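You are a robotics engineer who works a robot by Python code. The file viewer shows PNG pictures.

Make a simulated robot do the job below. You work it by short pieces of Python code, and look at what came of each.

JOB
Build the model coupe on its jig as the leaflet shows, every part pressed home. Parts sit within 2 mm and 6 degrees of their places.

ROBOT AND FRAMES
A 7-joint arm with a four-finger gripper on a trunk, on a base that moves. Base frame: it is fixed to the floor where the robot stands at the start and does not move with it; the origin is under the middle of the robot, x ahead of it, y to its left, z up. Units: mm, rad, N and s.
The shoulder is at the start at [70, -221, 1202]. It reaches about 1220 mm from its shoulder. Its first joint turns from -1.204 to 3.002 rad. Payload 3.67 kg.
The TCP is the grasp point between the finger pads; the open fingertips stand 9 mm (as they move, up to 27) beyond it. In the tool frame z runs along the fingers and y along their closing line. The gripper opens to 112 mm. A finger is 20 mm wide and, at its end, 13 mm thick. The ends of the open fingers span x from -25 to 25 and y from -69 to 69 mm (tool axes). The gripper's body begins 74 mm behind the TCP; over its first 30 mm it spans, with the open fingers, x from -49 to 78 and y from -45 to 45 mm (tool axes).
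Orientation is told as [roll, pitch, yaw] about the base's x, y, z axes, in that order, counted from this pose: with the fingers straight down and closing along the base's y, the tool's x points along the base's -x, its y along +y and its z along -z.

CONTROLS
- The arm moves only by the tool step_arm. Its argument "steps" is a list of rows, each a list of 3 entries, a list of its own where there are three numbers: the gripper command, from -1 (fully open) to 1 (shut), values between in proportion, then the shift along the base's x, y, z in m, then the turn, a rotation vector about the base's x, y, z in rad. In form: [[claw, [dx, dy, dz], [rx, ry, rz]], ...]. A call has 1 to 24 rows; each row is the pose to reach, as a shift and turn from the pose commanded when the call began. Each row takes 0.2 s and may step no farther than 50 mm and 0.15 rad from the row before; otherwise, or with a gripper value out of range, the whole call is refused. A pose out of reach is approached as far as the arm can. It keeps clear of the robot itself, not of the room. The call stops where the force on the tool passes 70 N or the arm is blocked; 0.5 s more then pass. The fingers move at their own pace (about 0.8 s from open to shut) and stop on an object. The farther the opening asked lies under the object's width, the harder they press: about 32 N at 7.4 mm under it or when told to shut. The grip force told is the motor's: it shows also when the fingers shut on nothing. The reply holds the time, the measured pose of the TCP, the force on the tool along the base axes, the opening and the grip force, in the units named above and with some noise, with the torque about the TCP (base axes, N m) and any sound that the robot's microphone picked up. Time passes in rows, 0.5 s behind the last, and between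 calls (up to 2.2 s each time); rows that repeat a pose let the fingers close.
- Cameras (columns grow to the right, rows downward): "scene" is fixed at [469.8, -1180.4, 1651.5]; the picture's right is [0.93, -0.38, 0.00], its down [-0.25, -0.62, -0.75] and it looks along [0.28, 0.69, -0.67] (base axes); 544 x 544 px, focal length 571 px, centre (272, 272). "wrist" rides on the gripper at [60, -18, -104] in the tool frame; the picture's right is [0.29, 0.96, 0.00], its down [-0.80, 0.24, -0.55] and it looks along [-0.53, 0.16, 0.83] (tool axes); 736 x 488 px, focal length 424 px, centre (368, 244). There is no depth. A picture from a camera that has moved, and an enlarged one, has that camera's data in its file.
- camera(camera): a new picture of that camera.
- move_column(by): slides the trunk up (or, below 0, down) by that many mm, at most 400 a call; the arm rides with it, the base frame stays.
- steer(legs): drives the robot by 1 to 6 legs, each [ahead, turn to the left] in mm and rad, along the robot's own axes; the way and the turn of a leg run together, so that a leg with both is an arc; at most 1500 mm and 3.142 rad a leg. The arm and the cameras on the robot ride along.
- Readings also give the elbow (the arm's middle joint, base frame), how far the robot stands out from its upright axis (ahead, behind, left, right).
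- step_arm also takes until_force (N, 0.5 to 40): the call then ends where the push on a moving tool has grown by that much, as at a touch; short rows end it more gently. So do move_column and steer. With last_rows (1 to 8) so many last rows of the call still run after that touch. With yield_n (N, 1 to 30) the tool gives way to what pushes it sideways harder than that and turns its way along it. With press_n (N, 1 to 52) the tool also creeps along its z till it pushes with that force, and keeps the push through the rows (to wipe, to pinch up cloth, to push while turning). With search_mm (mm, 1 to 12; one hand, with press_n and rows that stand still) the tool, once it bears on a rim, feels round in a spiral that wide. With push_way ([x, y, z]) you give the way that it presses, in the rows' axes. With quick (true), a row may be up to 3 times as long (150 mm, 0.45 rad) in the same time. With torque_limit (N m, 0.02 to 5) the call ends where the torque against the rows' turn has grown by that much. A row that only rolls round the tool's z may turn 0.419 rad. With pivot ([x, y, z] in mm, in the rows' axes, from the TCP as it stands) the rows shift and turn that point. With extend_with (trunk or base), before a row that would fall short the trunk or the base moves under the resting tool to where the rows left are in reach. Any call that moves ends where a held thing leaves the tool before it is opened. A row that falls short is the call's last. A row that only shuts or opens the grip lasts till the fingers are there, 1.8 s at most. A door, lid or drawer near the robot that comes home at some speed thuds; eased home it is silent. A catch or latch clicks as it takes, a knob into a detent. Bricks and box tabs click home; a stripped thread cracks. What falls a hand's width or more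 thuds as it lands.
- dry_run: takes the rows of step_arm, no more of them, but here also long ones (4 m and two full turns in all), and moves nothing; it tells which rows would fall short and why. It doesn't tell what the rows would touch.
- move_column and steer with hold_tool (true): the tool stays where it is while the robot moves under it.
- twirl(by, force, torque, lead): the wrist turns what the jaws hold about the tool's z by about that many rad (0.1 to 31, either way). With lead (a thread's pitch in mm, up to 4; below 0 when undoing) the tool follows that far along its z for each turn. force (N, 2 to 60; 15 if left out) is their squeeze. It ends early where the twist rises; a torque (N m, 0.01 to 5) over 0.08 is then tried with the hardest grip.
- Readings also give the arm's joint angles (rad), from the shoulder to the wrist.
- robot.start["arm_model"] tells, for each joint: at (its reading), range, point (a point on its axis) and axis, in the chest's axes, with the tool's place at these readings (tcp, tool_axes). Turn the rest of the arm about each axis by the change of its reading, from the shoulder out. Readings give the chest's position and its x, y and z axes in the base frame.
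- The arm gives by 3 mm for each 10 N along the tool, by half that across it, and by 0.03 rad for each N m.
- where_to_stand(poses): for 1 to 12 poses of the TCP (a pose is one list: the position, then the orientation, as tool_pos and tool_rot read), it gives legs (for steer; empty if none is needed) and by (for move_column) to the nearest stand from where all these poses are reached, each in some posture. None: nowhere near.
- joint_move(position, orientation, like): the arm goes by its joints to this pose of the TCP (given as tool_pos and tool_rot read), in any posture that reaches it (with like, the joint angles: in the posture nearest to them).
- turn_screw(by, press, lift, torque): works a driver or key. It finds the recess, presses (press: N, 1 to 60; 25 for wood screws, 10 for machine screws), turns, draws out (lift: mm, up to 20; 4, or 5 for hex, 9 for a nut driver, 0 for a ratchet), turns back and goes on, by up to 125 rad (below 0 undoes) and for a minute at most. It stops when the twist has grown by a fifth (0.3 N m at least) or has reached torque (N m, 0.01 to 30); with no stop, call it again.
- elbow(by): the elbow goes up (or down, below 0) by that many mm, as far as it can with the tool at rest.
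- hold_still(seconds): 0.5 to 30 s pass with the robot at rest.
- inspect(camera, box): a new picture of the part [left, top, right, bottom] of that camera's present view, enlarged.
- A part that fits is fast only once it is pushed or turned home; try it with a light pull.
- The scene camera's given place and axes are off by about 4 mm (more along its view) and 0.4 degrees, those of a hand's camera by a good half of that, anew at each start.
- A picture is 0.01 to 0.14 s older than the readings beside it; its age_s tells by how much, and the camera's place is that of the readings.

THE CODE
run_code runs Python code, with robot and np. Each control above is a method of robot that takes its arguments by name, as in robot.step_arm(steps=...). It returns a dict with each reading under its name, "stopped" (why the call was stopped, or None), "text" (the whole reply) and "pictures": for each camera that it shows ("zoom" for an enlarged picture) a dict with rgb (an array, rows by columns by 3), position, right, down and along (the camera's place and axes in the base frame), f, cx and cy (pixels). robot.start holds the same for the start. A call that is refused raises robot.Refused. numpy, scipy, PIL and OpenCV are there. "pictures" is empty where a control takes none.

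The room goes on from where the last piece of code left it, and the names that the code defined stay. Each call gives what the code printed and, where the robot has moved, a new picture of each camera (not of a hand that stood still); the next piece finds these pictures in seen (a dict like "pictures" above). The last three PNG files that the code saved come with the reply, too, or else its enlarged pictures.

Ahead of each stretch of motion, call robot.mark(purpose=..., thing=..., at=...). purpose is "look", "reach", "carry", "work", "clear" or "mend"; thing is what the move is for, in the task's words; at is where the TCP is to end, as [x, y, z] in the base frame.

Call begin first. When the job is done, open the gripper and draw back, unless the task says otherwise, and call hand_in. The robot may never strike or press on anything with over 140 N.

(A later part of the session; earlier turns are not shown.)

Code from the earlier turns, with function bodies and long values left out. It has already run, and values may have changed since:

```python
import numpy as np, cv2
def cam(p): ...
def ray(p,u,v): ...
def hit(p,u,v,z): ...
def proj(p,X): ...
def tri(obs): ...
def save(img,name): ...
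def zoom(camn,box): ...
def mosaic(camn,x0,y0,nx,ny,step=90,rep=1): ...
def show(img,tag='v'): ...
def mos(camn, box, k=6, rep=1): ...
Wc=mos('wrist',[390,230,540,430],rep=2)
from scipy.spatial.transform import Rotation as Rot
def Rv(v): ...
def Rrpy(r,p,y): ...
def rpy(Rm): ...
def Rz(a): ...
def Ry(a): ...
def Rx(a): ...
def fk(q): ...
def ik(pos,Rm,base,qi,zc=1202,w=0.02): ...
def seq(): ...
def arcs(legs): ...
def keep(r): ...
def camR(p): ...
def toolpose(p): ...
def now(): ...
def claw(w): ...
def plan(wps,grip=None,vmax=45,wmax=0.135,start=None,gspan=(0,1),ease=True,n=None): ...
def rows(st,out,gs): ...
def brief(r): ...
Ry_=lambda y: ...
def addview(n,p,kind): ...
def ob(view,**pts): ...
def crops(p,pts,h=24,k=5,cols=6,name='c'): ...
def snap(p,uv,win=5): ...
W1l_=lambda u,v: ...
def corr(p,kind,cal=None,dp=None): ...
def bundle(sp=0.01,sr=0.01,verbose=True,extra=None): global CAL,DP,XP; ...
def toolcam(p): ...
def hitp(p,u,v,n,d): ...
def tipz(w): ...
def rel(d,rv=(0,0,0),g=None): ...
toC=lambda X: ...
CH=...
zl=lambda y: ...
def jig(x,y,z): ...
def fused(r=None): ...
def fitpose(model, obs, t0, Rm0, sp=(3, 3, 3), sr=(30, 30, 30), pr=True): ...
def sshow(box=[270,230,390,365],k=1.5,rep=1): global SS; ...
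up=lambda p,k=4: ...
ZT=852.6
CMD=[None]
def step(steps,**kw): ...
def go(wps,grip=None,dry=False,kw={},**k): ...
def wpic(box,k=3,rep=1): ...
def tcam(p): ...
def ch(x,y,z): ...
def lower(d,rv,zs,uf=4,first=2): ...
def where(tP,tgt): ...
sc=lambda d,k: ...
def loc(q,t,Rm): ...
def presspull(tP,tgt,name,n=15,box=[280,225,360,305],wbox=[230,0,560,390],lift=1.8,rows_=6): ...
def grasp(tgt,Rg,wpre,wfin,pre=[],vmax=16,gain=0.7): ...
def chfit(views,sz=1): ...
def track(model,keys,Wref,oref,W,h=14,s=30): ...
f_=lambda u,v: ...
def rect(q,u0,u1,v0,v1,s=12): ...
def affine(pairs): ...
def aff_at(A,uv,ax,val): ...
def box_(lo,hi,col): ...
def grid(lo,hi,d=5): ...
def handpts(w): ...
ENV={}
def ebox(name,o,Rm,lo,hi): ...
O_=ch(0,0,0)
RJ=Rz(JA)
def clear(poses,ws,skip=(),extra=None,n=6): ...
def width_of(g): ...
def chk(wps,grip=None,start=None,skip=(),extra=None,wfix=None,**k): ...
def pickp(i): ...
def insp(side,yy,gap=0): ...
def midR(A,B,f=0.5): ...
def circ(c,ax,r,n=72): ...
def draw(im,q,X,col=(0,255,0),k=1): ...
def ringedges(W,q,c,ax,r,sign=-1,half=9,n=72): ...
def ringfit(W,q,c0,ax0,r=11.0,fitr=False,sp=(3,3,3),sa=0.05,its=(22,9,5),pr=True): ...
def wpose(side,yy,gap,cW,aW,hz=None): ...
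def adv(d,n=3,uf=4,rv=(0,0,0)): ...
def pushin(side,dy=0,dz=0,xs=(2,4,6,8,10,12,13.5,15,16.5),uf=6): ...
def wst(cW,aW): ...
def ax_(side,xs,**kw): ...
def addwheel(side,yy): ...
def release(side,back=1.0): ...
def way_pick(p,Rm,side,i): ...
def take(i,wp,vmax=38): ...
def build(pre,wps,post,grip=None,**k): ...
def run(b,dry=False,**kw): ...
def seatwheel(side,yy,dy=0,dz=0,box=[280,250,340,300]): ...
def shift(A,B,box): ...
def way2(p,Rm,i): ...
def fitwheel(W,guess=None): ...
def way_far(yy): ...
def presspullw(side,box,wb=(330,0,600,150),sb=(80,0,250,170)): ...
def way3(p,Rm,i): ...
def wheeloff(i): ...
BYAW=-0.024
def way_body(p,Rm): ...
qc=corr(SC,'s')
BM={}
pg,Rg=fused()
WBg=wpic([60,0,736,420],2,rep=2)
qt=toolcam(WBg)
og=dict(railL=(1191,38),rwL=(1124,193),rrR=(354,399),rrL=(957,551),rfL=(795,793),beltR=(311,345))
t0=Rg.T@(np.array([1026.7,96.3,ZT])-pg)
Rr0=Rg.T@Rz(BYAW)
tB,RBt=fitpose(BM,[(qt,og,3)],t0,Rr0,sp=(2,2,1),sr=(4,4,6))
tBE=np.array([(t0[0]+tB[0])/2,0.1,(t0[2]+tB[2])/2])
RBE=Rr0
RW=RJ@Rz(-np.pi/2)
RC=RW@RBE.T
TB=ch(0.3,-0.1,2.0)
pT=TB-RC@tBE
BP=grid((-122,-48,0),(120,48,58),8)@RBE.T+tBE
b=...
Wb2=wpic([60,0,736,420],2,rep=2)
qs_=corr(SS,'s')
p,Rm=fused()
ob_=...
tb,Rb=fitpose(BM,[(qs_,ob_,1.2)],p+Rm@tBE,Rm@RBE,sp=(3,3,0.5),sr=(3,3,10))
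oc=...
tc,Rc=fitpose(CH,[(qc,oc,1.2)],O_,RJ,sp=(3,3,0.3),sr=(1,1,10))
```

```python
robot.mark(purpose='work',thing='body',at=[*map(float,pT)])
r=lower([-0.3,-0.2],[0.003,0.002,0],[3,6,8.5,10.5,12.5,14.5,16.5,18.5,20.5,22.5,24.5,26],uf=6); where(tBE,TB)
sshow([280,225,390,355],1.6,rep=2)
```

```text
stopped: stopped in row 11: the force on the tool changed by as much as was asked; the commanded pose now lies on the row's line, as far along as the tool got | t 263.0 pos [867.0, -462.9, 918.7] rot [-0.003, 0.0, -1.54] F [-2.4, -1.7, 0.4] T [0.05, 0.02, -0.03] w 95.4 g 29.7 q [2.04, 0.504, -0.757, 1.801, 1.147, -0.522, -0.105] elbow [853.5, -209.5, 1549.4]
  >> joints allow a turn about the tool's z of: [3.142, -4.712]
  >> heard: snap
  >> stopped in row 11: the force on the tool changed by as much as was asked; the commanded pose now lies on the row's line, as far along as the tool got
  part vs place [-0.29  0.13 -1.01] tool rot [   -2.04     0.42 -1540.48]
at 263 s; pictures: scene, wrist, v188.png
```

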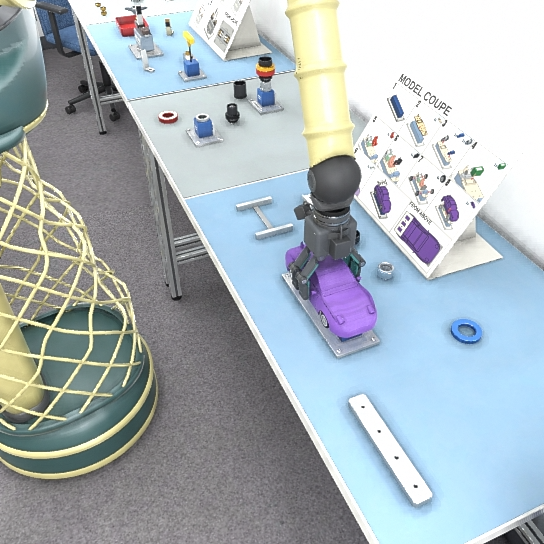

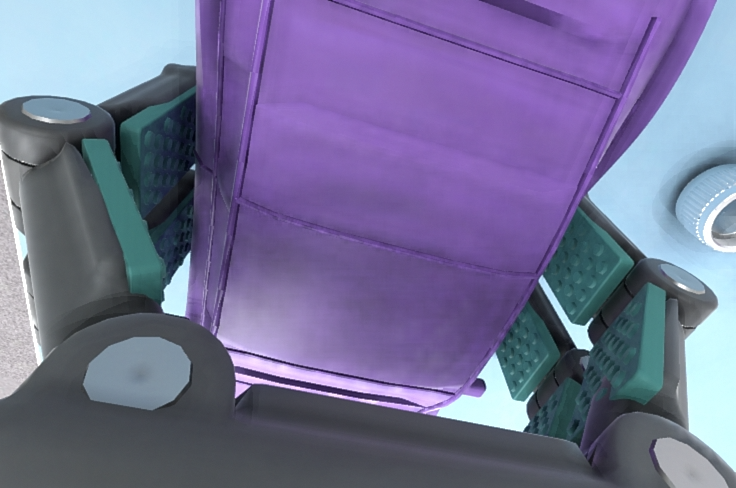

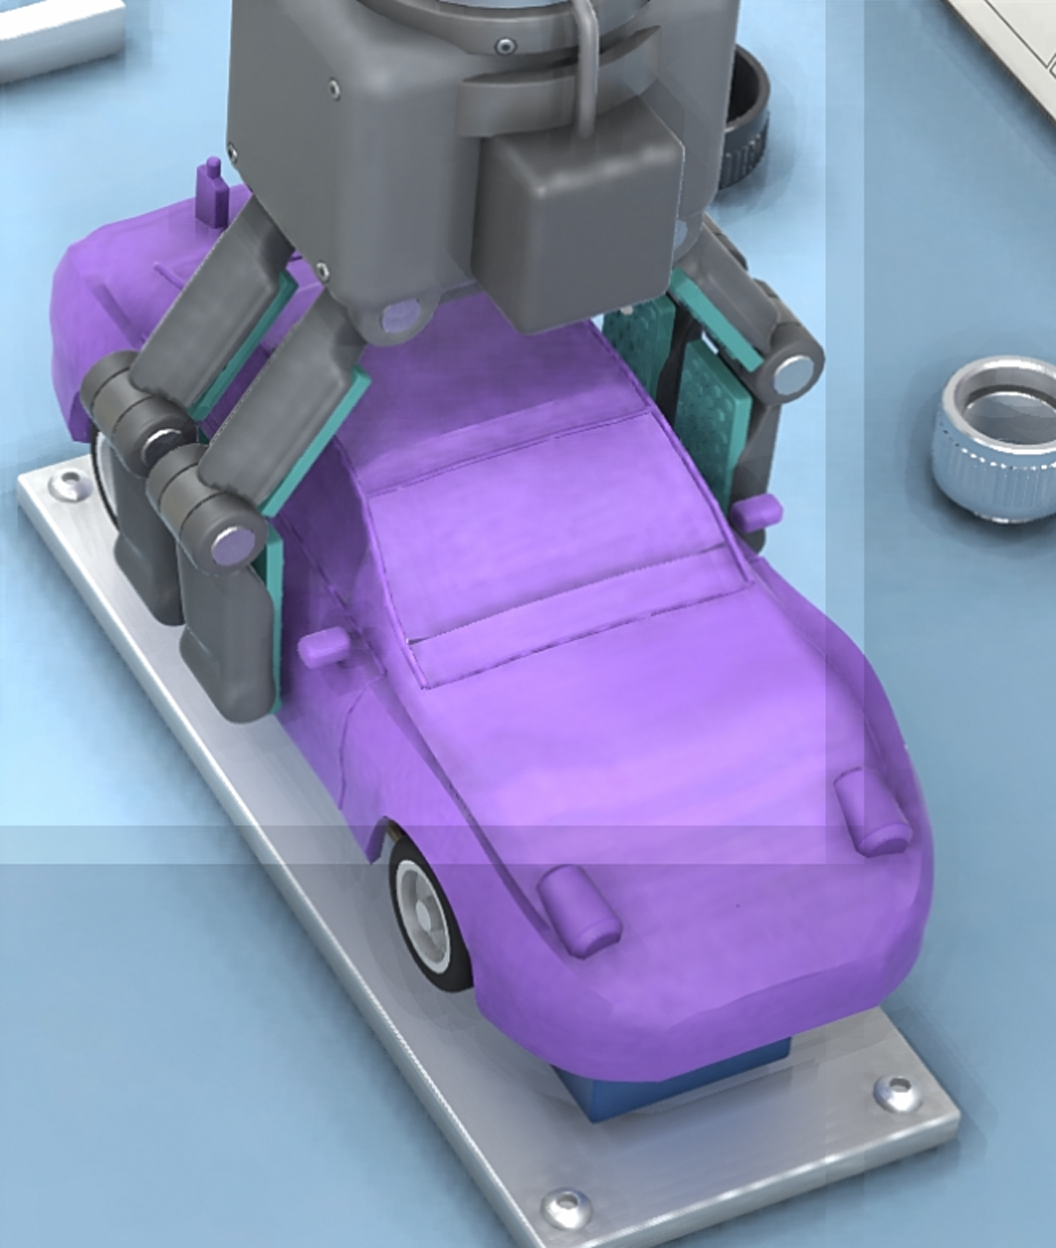

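```python
robot.mark(purpose='work',thing='body',at=[*map(float,pT)])
r=step([rel([0,0,0])]*5,press_n=15); e0=where(tBE,TB); F=r['force'][2]
Sa=mos('scene',[280,255,390,355],rep=2); Wa=wpic([60,0,736,420],2)
up_=F*0.5+1.0
r=step([rel([0,0,z]) for z in (up_*.4,up_*.8,up_,up_,up_)]); e1=where(tBE,TB)
Sb=mos('scene',[280,255,390,355],rep=2)
print('body',shift(Sa,Sb,(300,250,560,450)),'wheel',shift(Sa,Sb,(235,350,295,440)))
show(np.hstack([Sa['rgb'],Sb['rgb']]))
```

```text
stopped: None | t 264.1 pos [867.0, -463.0, 918.4] rot [-0.002, 0.007, -1.538] F [-2.6, -1.7, 14.3] T [0.24, 0.04, 0.0] w 95.4 g 29.9 q [2.037, 0.508, -0.757, 1.794, 1.141, -0.531, -0.099] elbow [851.7, -209.6, 1547.6]
  >> mean force: [-2.35, -1.6, 10.7]
  >> joints allow a turn about the tool's z of: [3.142, -4.712]
  part vs place [-0.07 -0.11 -1.19] tool rot [   -1.94     8.03 -1539.17]
  stopped: None | t 265.2 pos [867.1, -462.9, 919.2] rot [-0.002, 0.002, -1.538] F [-2.4, -0.5, -3.5] T [0.01, 0.05, 0.02] w 95.4 g 29.7 q [2.04, 0.503, -0.759, 1.801, 1.141, -0.524, -0.098] elbow [852.1, -207.8, 1551.8]
  >> mean force: [-2.51, -0.53, -4.06]
  >> joints allow a turn about the tool's z of: [3.142, -4.712]
  part vs place [ 0.2   0.   -0.15] tool rot [   -3.42     1.91 -1539.34]
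body [ 0.56 -2.88] wheel [ 0.18 -2.4 ]
at 265 s; pictures: scene, wrist, v189.png
```

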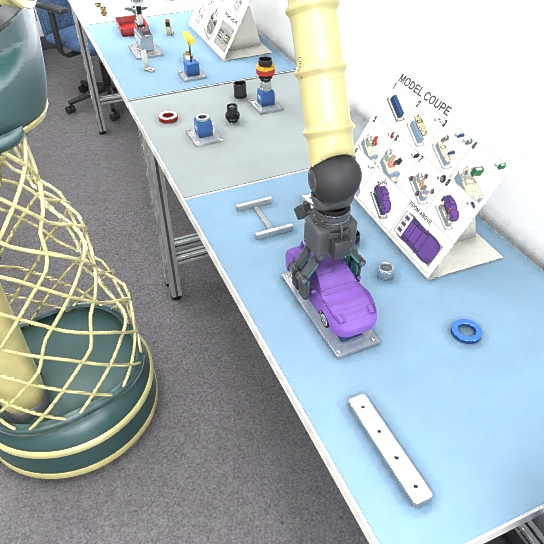

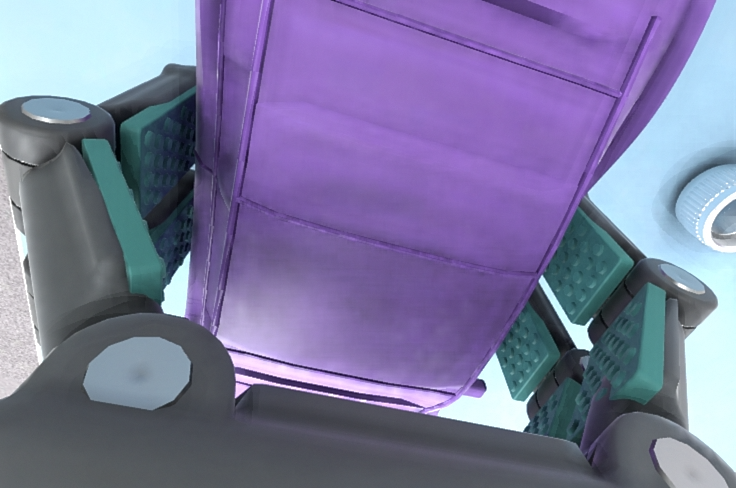

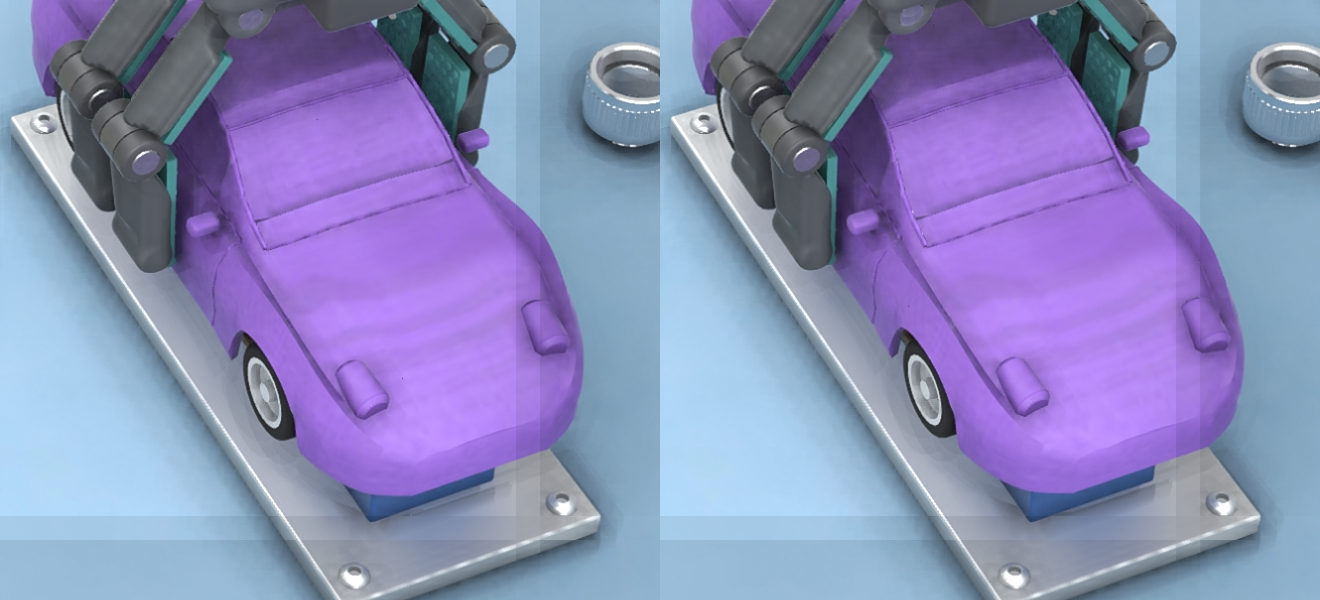

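```python
r=lower([0,0],[0,0,0],[1,2,3],uf=6); where(tBE,TB)
SWg=mos('scene',[296,180,352,216],rep=5); show(up(SWg,3))
Lz=mos('scene',[338,160,450,275],rep=3); show(cv2.resize(Lz['rgb'],None,fx=2,fy=2,interpolation=cv2.INTER_CUBIC))
show(cv2.resize(Wc['rgb'][850:1200,340:720],None,fx=3,fy=3,interpolation=cv2.INTER_CUBIC))
```

```text
stopped: stopped in row 3: the force on the tool changed by as much as was asked; the commanded pose now lies on the row's line, as far along as the tool got | t 266.6 pos [867.0, -462.9, 918.6] rot [0.0, 0.004, -1.538] F [-3.5, -0.8, -0.9] T [0.04, 0.01, -0.03] w 95.4 g 29.4 q [2.042, 0.506, -0.757, 1.799, 1.141, -0.524, -0.099] elbow [850.9, -210.5, 1550.5]
  >> joints allow a turn about the tool's z of: [3.142, -4.712]
  >> stopped in row 3: the force on the tool changed by as much as was asked; the commanded pose now lies on the row's line, as far along as the tool got
  part vs place [ 0.25 -0.32 -1.  ] tool rot [   -0.96     3.67 -1539.25]
at 267 s; pictures: scene, wrist, v190.png, v191.png, v192.png
```

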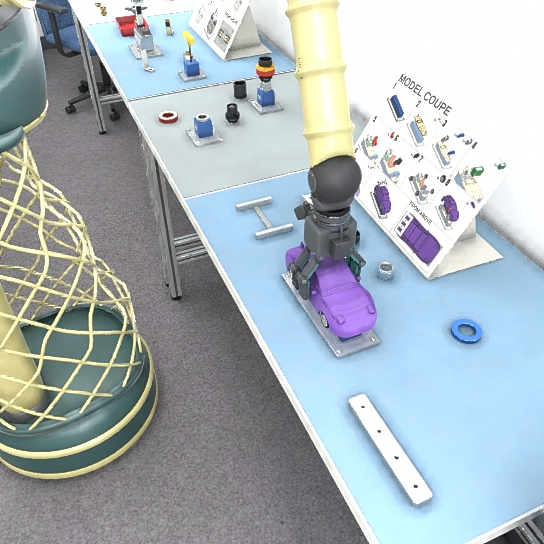

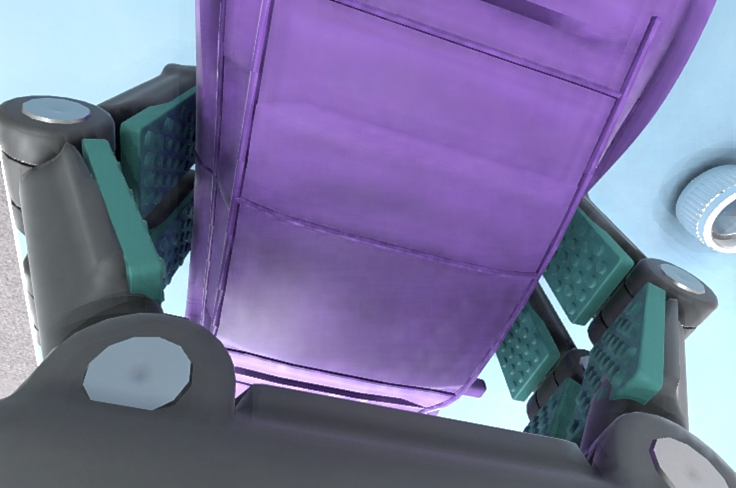

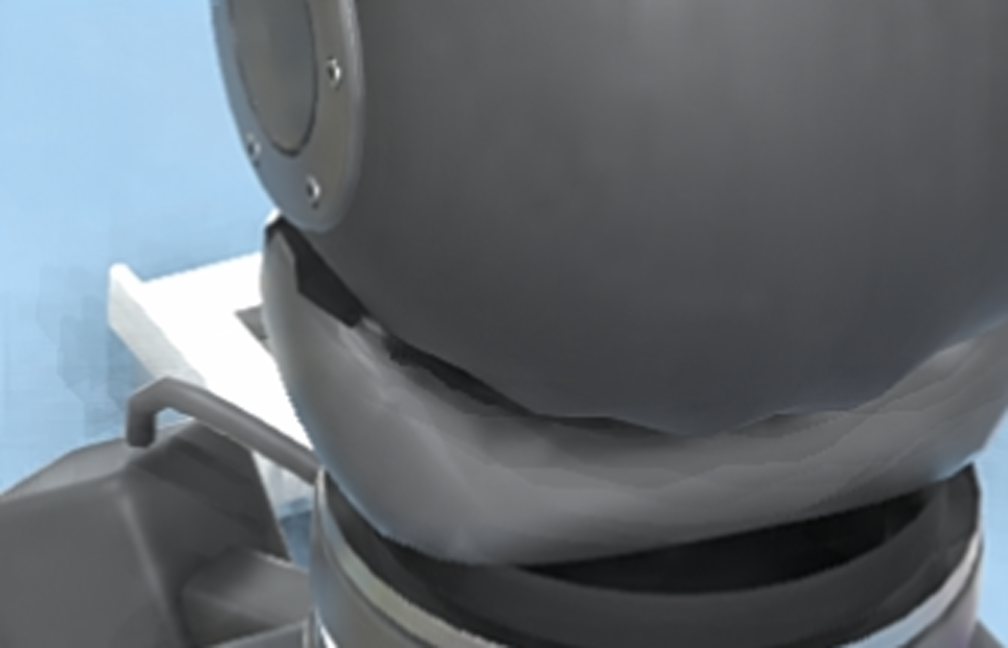

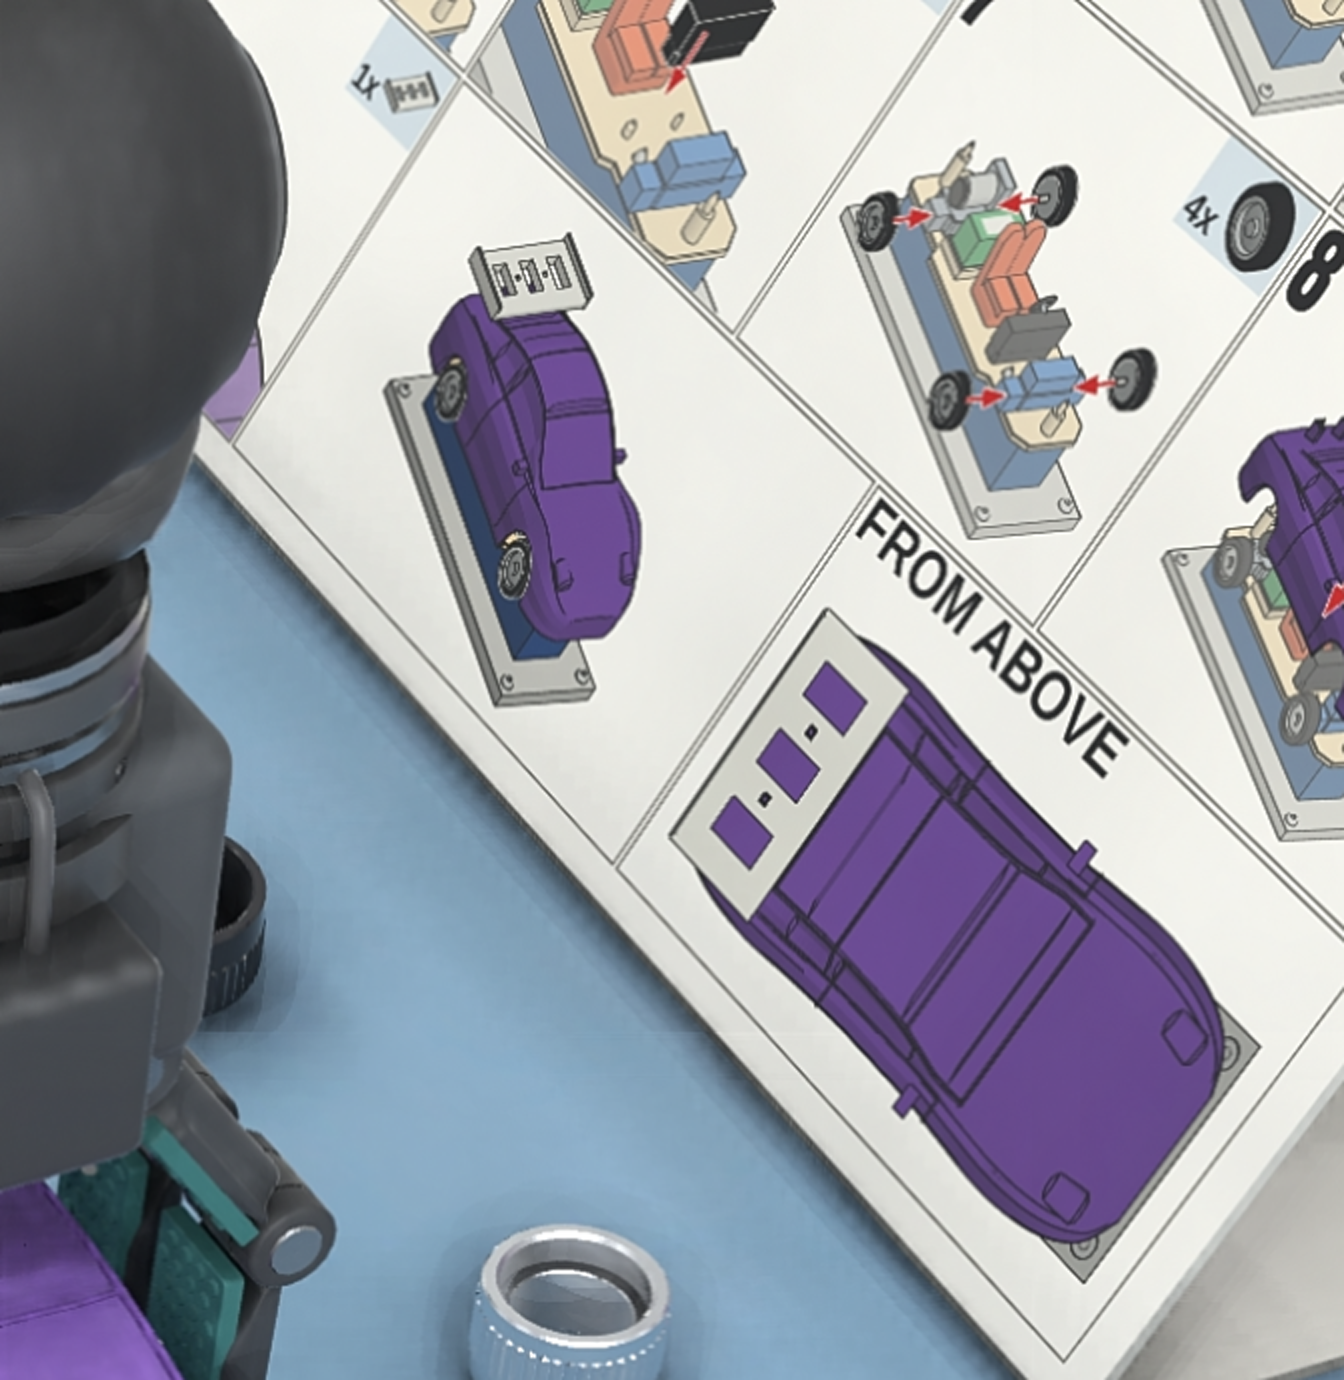

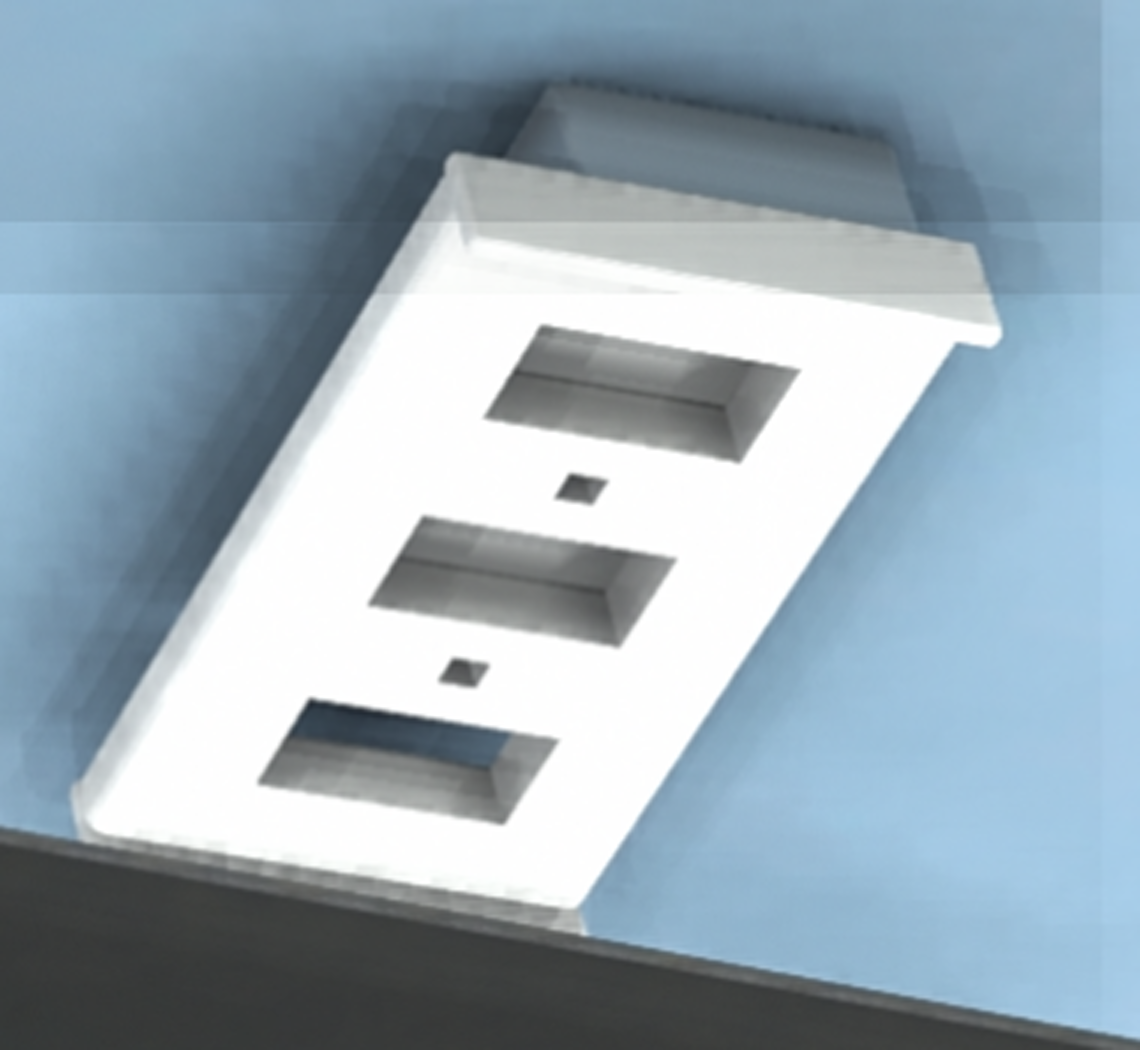

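```python
WC=np.array([1016.5,-148.5,869.7]); WYAW=0.030; RWg=Ry_(-np.pi/2+WYAW)
ebox('body',O_,RJ,(-47,-120,0),(47,122,45)); ebox('roof',O_,RJ,(-35,-40,0),(35,100,62))
p,Rm=fused(); CMD[0]=(p,Rm)
def way_wing(p,Rm): return build([(p+[0,0,12],Rm),(p+[0,0,38],Rm),(p+[1,4,64],Rm)],[(np.array([925,-340,992.]),RWg),(WC+[-12,-20,72],RWg)],[(WC+[-2,-4,52],RWg),(WC+[0,0,43],RWg),(WC+[0,0,40],RWg)],vmax=42)
b=way_wing(p,Rm); clear(b[1],[112]*len(b[1]),n=8)
if run(b,dry=True):
    robot.mark(purpose='clear',thing='body',at=[*map(float,p+[0,0,64])])
    r=step([rel([-1.2,0,0],g=claw(104)),rel([-1.2,0,0],g=-1)])
    p,Rm=fused(); CMD[0]=(p,Rm)
    robot.mark(purpose='reach',thing='wing',at=[*map(float,WC+[0,0,8])])
    r=run(way_wing(p,Rm))
    WW=wpic([160,0,640,300],3,rep=2); show(WW['rgb']); SWg=mos('scene',[296,180,352,216],rep=5); show(up(SWg,3)); SCar=sshow([275,230,390,365],1.5,rep=3)
```

```text
clearance [('body', (8.5, 0)), ('wh-166', (17.0, 0)), ('wh166', (17.2, 0)), ('roof', (20.5, 0)), ('wing', (30.9, 13)), ('batt', (31.1, 0)), ('dash', (32.2, 0)), ('leaflet', (32.5, 13))]
14 rows: every row is in reach
  stopped: None | t 267.5 pos [866.9, -462.4, 918.2] rot [-0.005, 0.005, -1.54] F [0.5, 0.0, -0.5] T [0.02, -0.01, -0.02] w 112.0 g 0.1 q [2.042, 0.506, -0.757, 1.799, 1.14, -0.524, -0.099] elbow [850.9, -210.5, 1550.5]
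  >> joints allow a turn about the tool's z of: [3.142, -4.712]
  stopped: None | t 271.4 pos [1015.9, -149.7, 909.6] rot [0.004, -0.003, -1.54] F [-0.3, 0.7, -0.3] T [0.03, -0.02, 0.01] w 112.0 g 0.1 q [1.96, -0.017, -0.529, 1.817, 1.227, -0.522, 0.386] elbow [880.0, 69.5, 1541.4]
  >> joints allow a turn about the tool's z of: [2.618, -5.411]
  true [1015.46 -148.64  910.47] err [-1.04 -0.14  0.77] [-3.15 -5.28  0.8 ]
at 271 s; pictures: scene, wrist, v193.png, v194.png, v195.png
```

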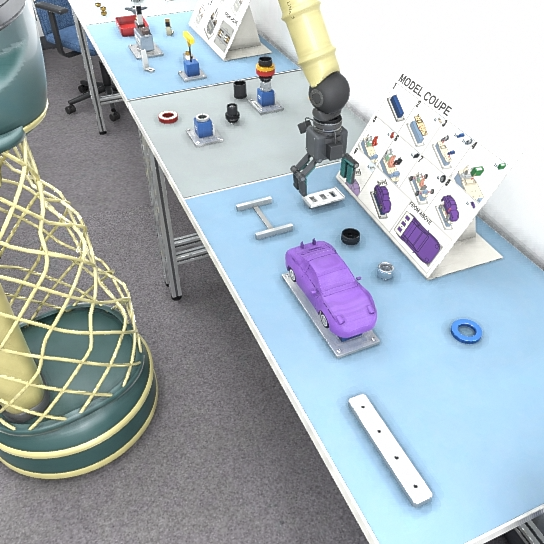

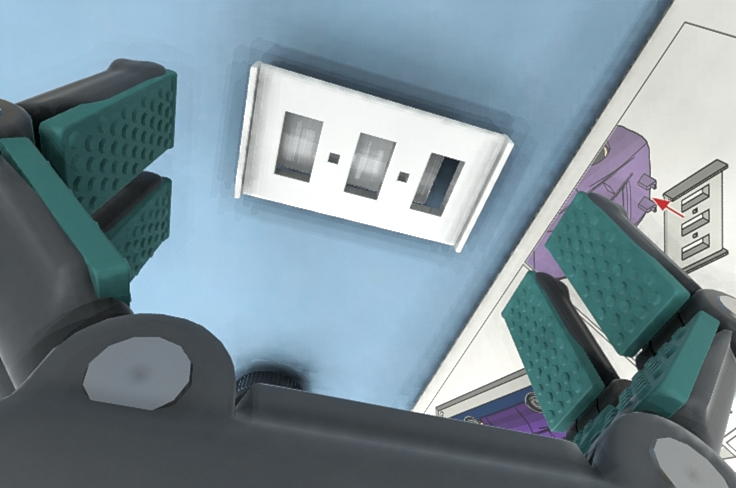

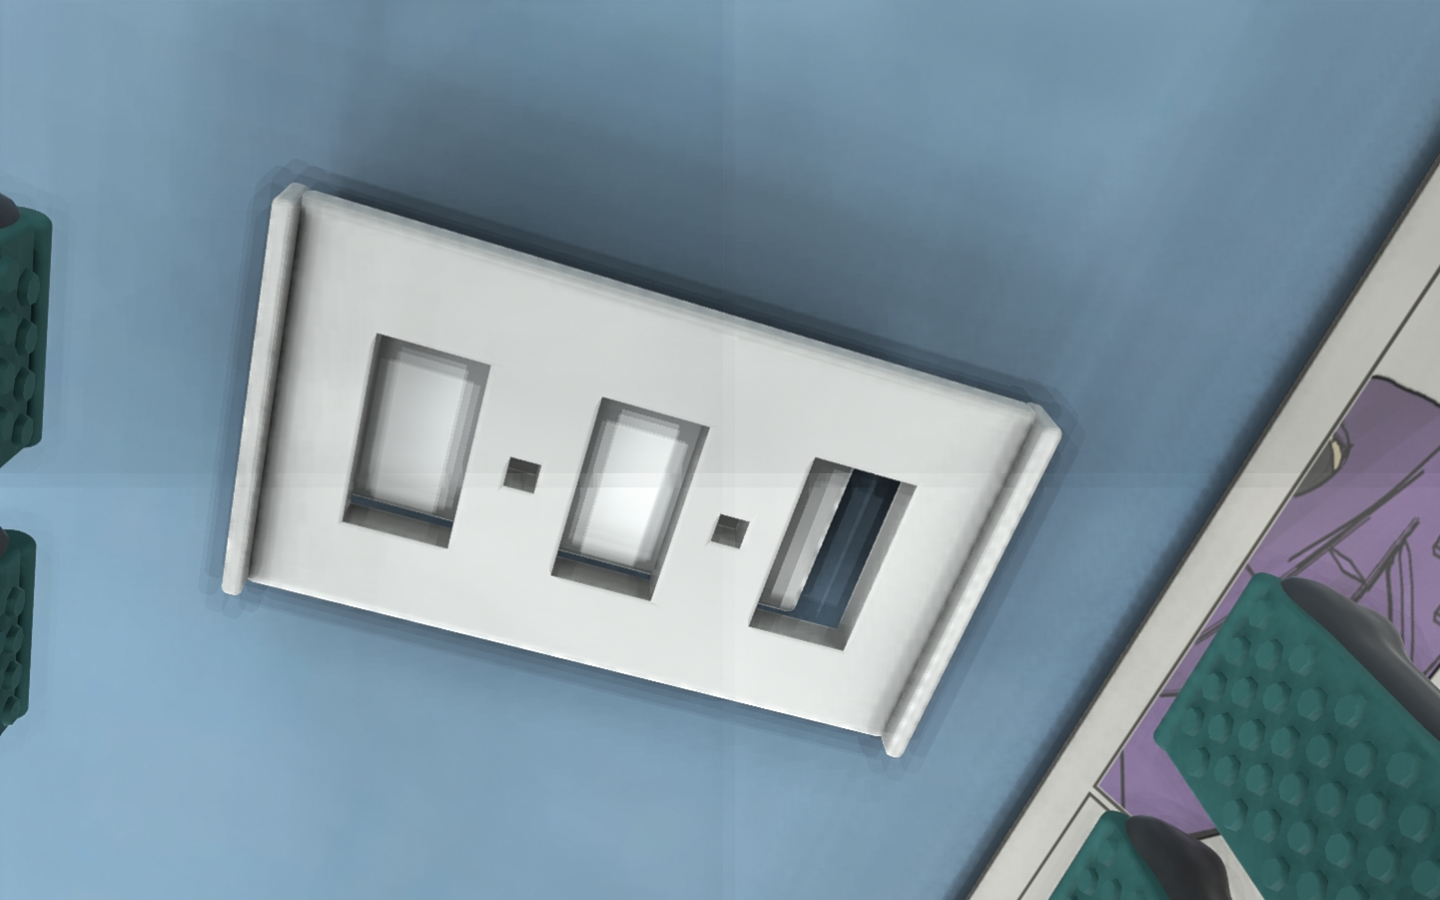

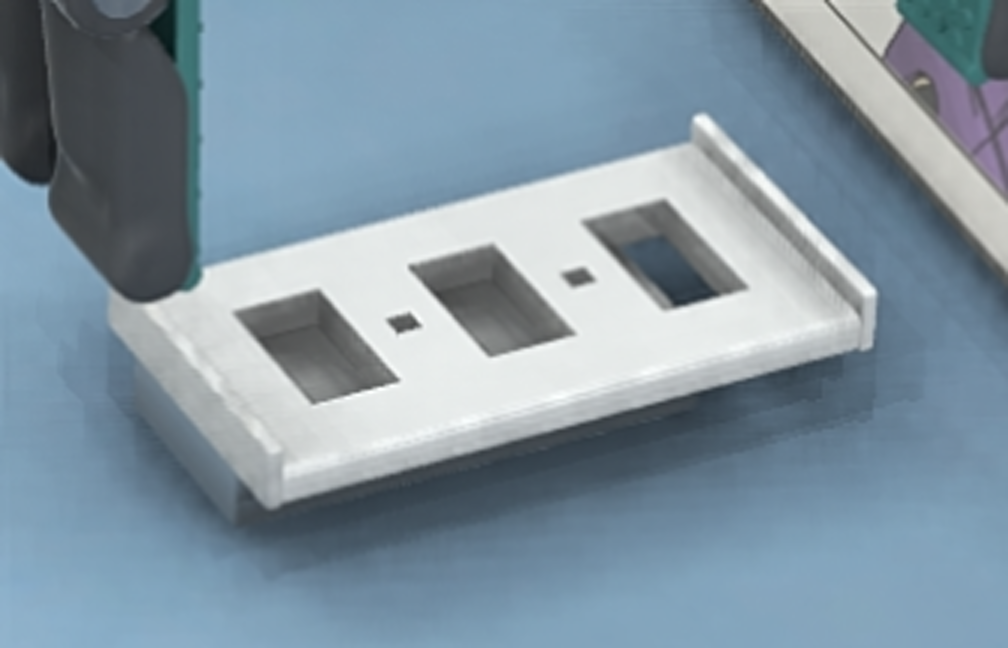

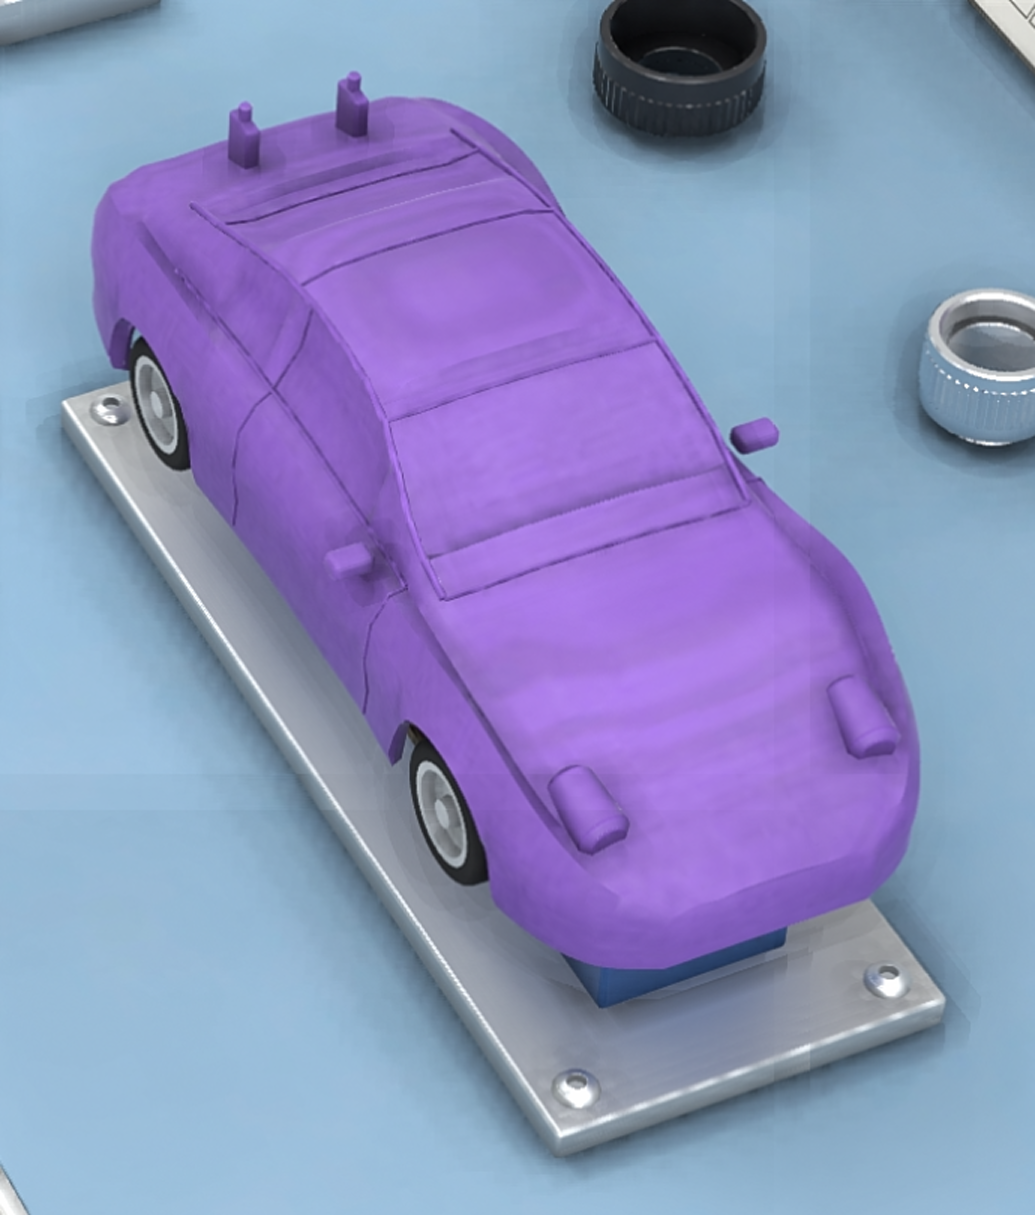

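```python
qw_=corr(WW,'w'); qg=corr(SWg,'s')
MW=dict(hR=((522,475),(404,323)),hL=((730,531),(578,277)),
 a1=((377,333),(233,311)),a2=((491,365),(321,289)),a3=((448,548),(399,380)),a4=((342,521),(313,405)),
 b1=((602,397),(408,265)),b2=((710,427),(495,243)),b3=((651,600),(575,333)),b4=((551,575),(490,357)),
 c1=((815,457),(582,221)),c2=((917,486),(667,199)),c3=((844,651),(748,288)),c4=((749,626),(666,310)),
 pRF=((231,591),(275,452)),pLF=((895,753),(870,292)),pLR=((1053,432),(701,117)),pRR=((281,204),(117,283)))
WX_={}
for k,(a,b) in MW.items():
    X,res_=tri([(qw_,*a),(qg,b[0]/3,b[1]/3)]); WX_[k]=X
c_=(WX_['hR']+WX_['hL'])/2; v=sum(WX_['c'+i]-WX_['a'+i] for i in '1234'); yw=np.arctan2(v[1],v[0]); print(c_,yw,res_)
for k in WX_: print(k,Rz(yw).T@(WX_[k]-c_))
W9=wpic([630,140,736,290],6,rep=3); show(np.rot90(cv2.resize(W9['rgb'],None,fx=1.4,fy=1.4,interpolation=cv2.INTER_CUBIC),1))
```

```text
[1016.68 -148.26  869.63] 0.03752536030258307 [array([-1.5, -1.3]), array([0.5, 0. ])]
hR [-13.2   -0.03  -0.02]
hL [13.2   0.03  0.02]
a1 [-32.88  11.91   0.01]
a2 [-19.68  11.89  -0.12]
a3 [-19.92 -11.82   0.1 ]
a4 [-33.03 -12.05  -0.08]
b1 [-6.48 11.9   0.09]
b2 [ 6.75 11.92 -0.03]
b3 [  6.51 -11.75   0.17]
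b4 [ -6.53 -11.96   0.07]
c1 [20.02 11.86 -0.1 ]
c2 [33.17 11.86 -0.11]
c3 [ 32.85 -11.85   0.21]
c4 [ 19.98 -11.95   0.14]
pRF [-44.56 -23.63   3.04]
pLF [ 44.56 -23.36   3.25]
pLR [44.5  23.46  3.13]
pRR [-44.9   22.88   1.1 ]
at 271 s; pictures: v196.png
```

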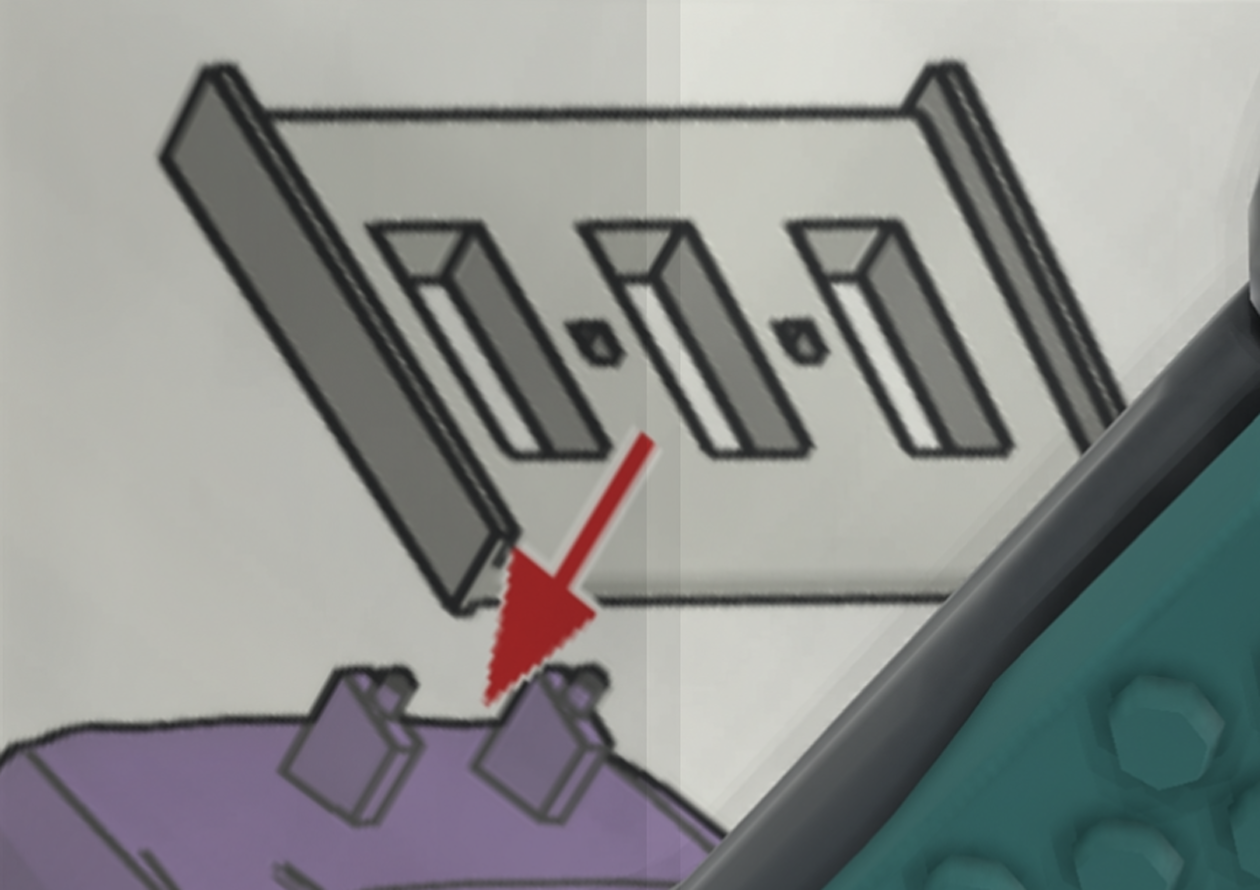

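```python
qc_=corr(Wc,'w'); Rw=Rz(yw)
for nm,X in [('scene front',hit(qg,236/3,522/3,ZT)),('scene rear',hit(qg,137/3,402/3,ZT)),('wc1',hit(qc_,550/3+340,85/3+850,ZT)),('wc2',hit(qc_,890/3+340,142/3+850,ZT)),('wc hole',hit(qc_,582/3+340,489/3+850,869.6))]: print(nm,Rw.T@(X-c_))
n_=Rw[:,0]
for uv in [(275,508),(110,322),(868,349)]: print('plate bottom',Rw.T@(hitp(qg,uv[0]/3,uv[1]/3,n_,n_@c_+(45.5 if uv[0]>500 else -45.5))-c_))
qs_=corr(SCar,'s')
ob_=sc(dict(pegR=(244.5,106),pegL=(353,75),railR=(191,205),railL=(451,130),rwR=(222,224),rwL=(478,152),rrR=(303,285),rrL=(552,210),rfR=(389,419),rfL=(655,339),wsR=(444,599),wsL=(748,501),beltR=(274,389),a3R=(394,764),a1R=(111,367)),1.5)
tb,Rb=fitpose(BM,[(qs_,ob_,1.2)],ch(0,0,0.5),RW,sp=(3,3,0.7),sr=(3,3,10)); print('body in chassis',RJ.T@(tb-O_),Rot.from_matrix(Rb@RW.T).as_rotvec()*1000)
PEG=[tb+Rb@BM[k] for k in ('pegR','pegL')]; print(PEG,[hit(qs_,*ob_[k],PEG[0][2]) for k in ('pegR','pegL')])
```

```text
scene front [-43.3  -10.41 -17.03]
scene rear [-42.83  20.14 -17.03]
wc1 [-41.37  -9.94 -17.03]
wc2 [-41.79  21.51 -17.03]
wc hole [-11.29   1.63  -0.03]
plate bottom [-45.5  -25.08  -4.72]
plate bottom [-45.5   23.77  -5.54]
plate bottom [ 45.5  -22.19  -7.11]
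d [ 0.64 -0.08 -0.05  2.45  4.13  3.77] sd [0.39 0.67 0.63 2.25 3.04 2.16] res [ 0.1  0.   0.3  0.3  0.3 -0.5  1.2 -0.3 -1.1  0.  -0.  -1.1 -1.4  0.9  0.1  1.6 -0.9 -0.9 -1.3 -1.2  0.5 -1.   0.3  0.1 -0.3  0.4  0.8  1.5  1.3
  0.4]
body in chassis [ 0.64 -0.1   0.45] [2.45 4.13 3.77]
[array([ 851.73, -384.29,  953.82]), array([ 878.14, -383.43,  953.72])] [array([ 851.7 , -384.28,  953.82]), array([ 878.06, -383.34,  953.82])]
at 271 s; pictures: none, as the robot has not moved
```

```python
WM={k:Rw.T@(WX_[k]-c_) for k in WX_ if k[0]!='p'}
WM.update(hR=np.array([-13.2,0,0]),hL=np.array([13.2,0,0]))
for i,x0 in zip('abc',(-26.4,0,26.4)):
    for j,(dx,dy) in zip('1234',((-6.55,11.9),(6.55,11.9),(6.55,-11.9),(-6.55,-11.9))): WM[i+j]=np.array([x0+dx,dy,0])
RWg=Ry_(-np.pi/2+yw); gW=c_+[0,0,8.9]
robot.mark(purpose='reach',thing='wing',at=[*map(float,gW)])
r=go([(gW,RWg)],grip=claw(102),vmax=12)
p,Rm=fused(); d=(gW-p)*0.35
r=step([rel(d,Rot.from_matrix(RWg@Rm.T).as_rotvec()*0.5,g=claw(w)) for w in (95,88,80,80)])
pg,Rg=fused(); print(pg-gW,rpy(Rg)*1000)
WWg=wpic([160,60,640,400],3,rep=2); show(WWg['rgb']); sshow([290,170,360,220],2.5,rep=2)
```

```text
stopped: None | t 272.6 pos [1015.4, -147.4, 878.9] rot [0.002, -0.002, -1.531] F [0.1, 0.6, 0.7] T [-0.04, -0.01, 0.0] w 101.5 g 0.1 q [1.908, 0.0, -0.508, 1.78, 1.255, -0.501, 0.363] elbow [887.3, 61.3, 1516.8]
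  >> joints allow a turn about the tool's z of: [2.618, -5.411]
  true [1015.6  -147.77  878.46] [    1.8    -1.8 -1532.2] mrad; err [-1.08  0.5  -0.07] [-1.68 -1.86  1.1 ]
  stopped: None | t 273.5 pos [1016.8, -149.6, 877.9] rot [0.002, 0.0, -1.531] F [-0.3, -0.1, -0.2] T [0.01, -0.02, -0.01] w 91.2 g 31.1 q [1.908, 0.002, -0.51, 1.778, 1.251, -0.504, 0.365] elbow [887.3, 61.3, 1516.8]
  >> mean force: [0.16, 0.17, 0.13]
  >> joints allow a turn about the tool's z of: [2.618, -5.411]
[-0.59 -0.6   0.15] [    1.92    -0.21 -1532.59]
at 274 s; pictures: scene, wrist, v197.png, v198.png
```

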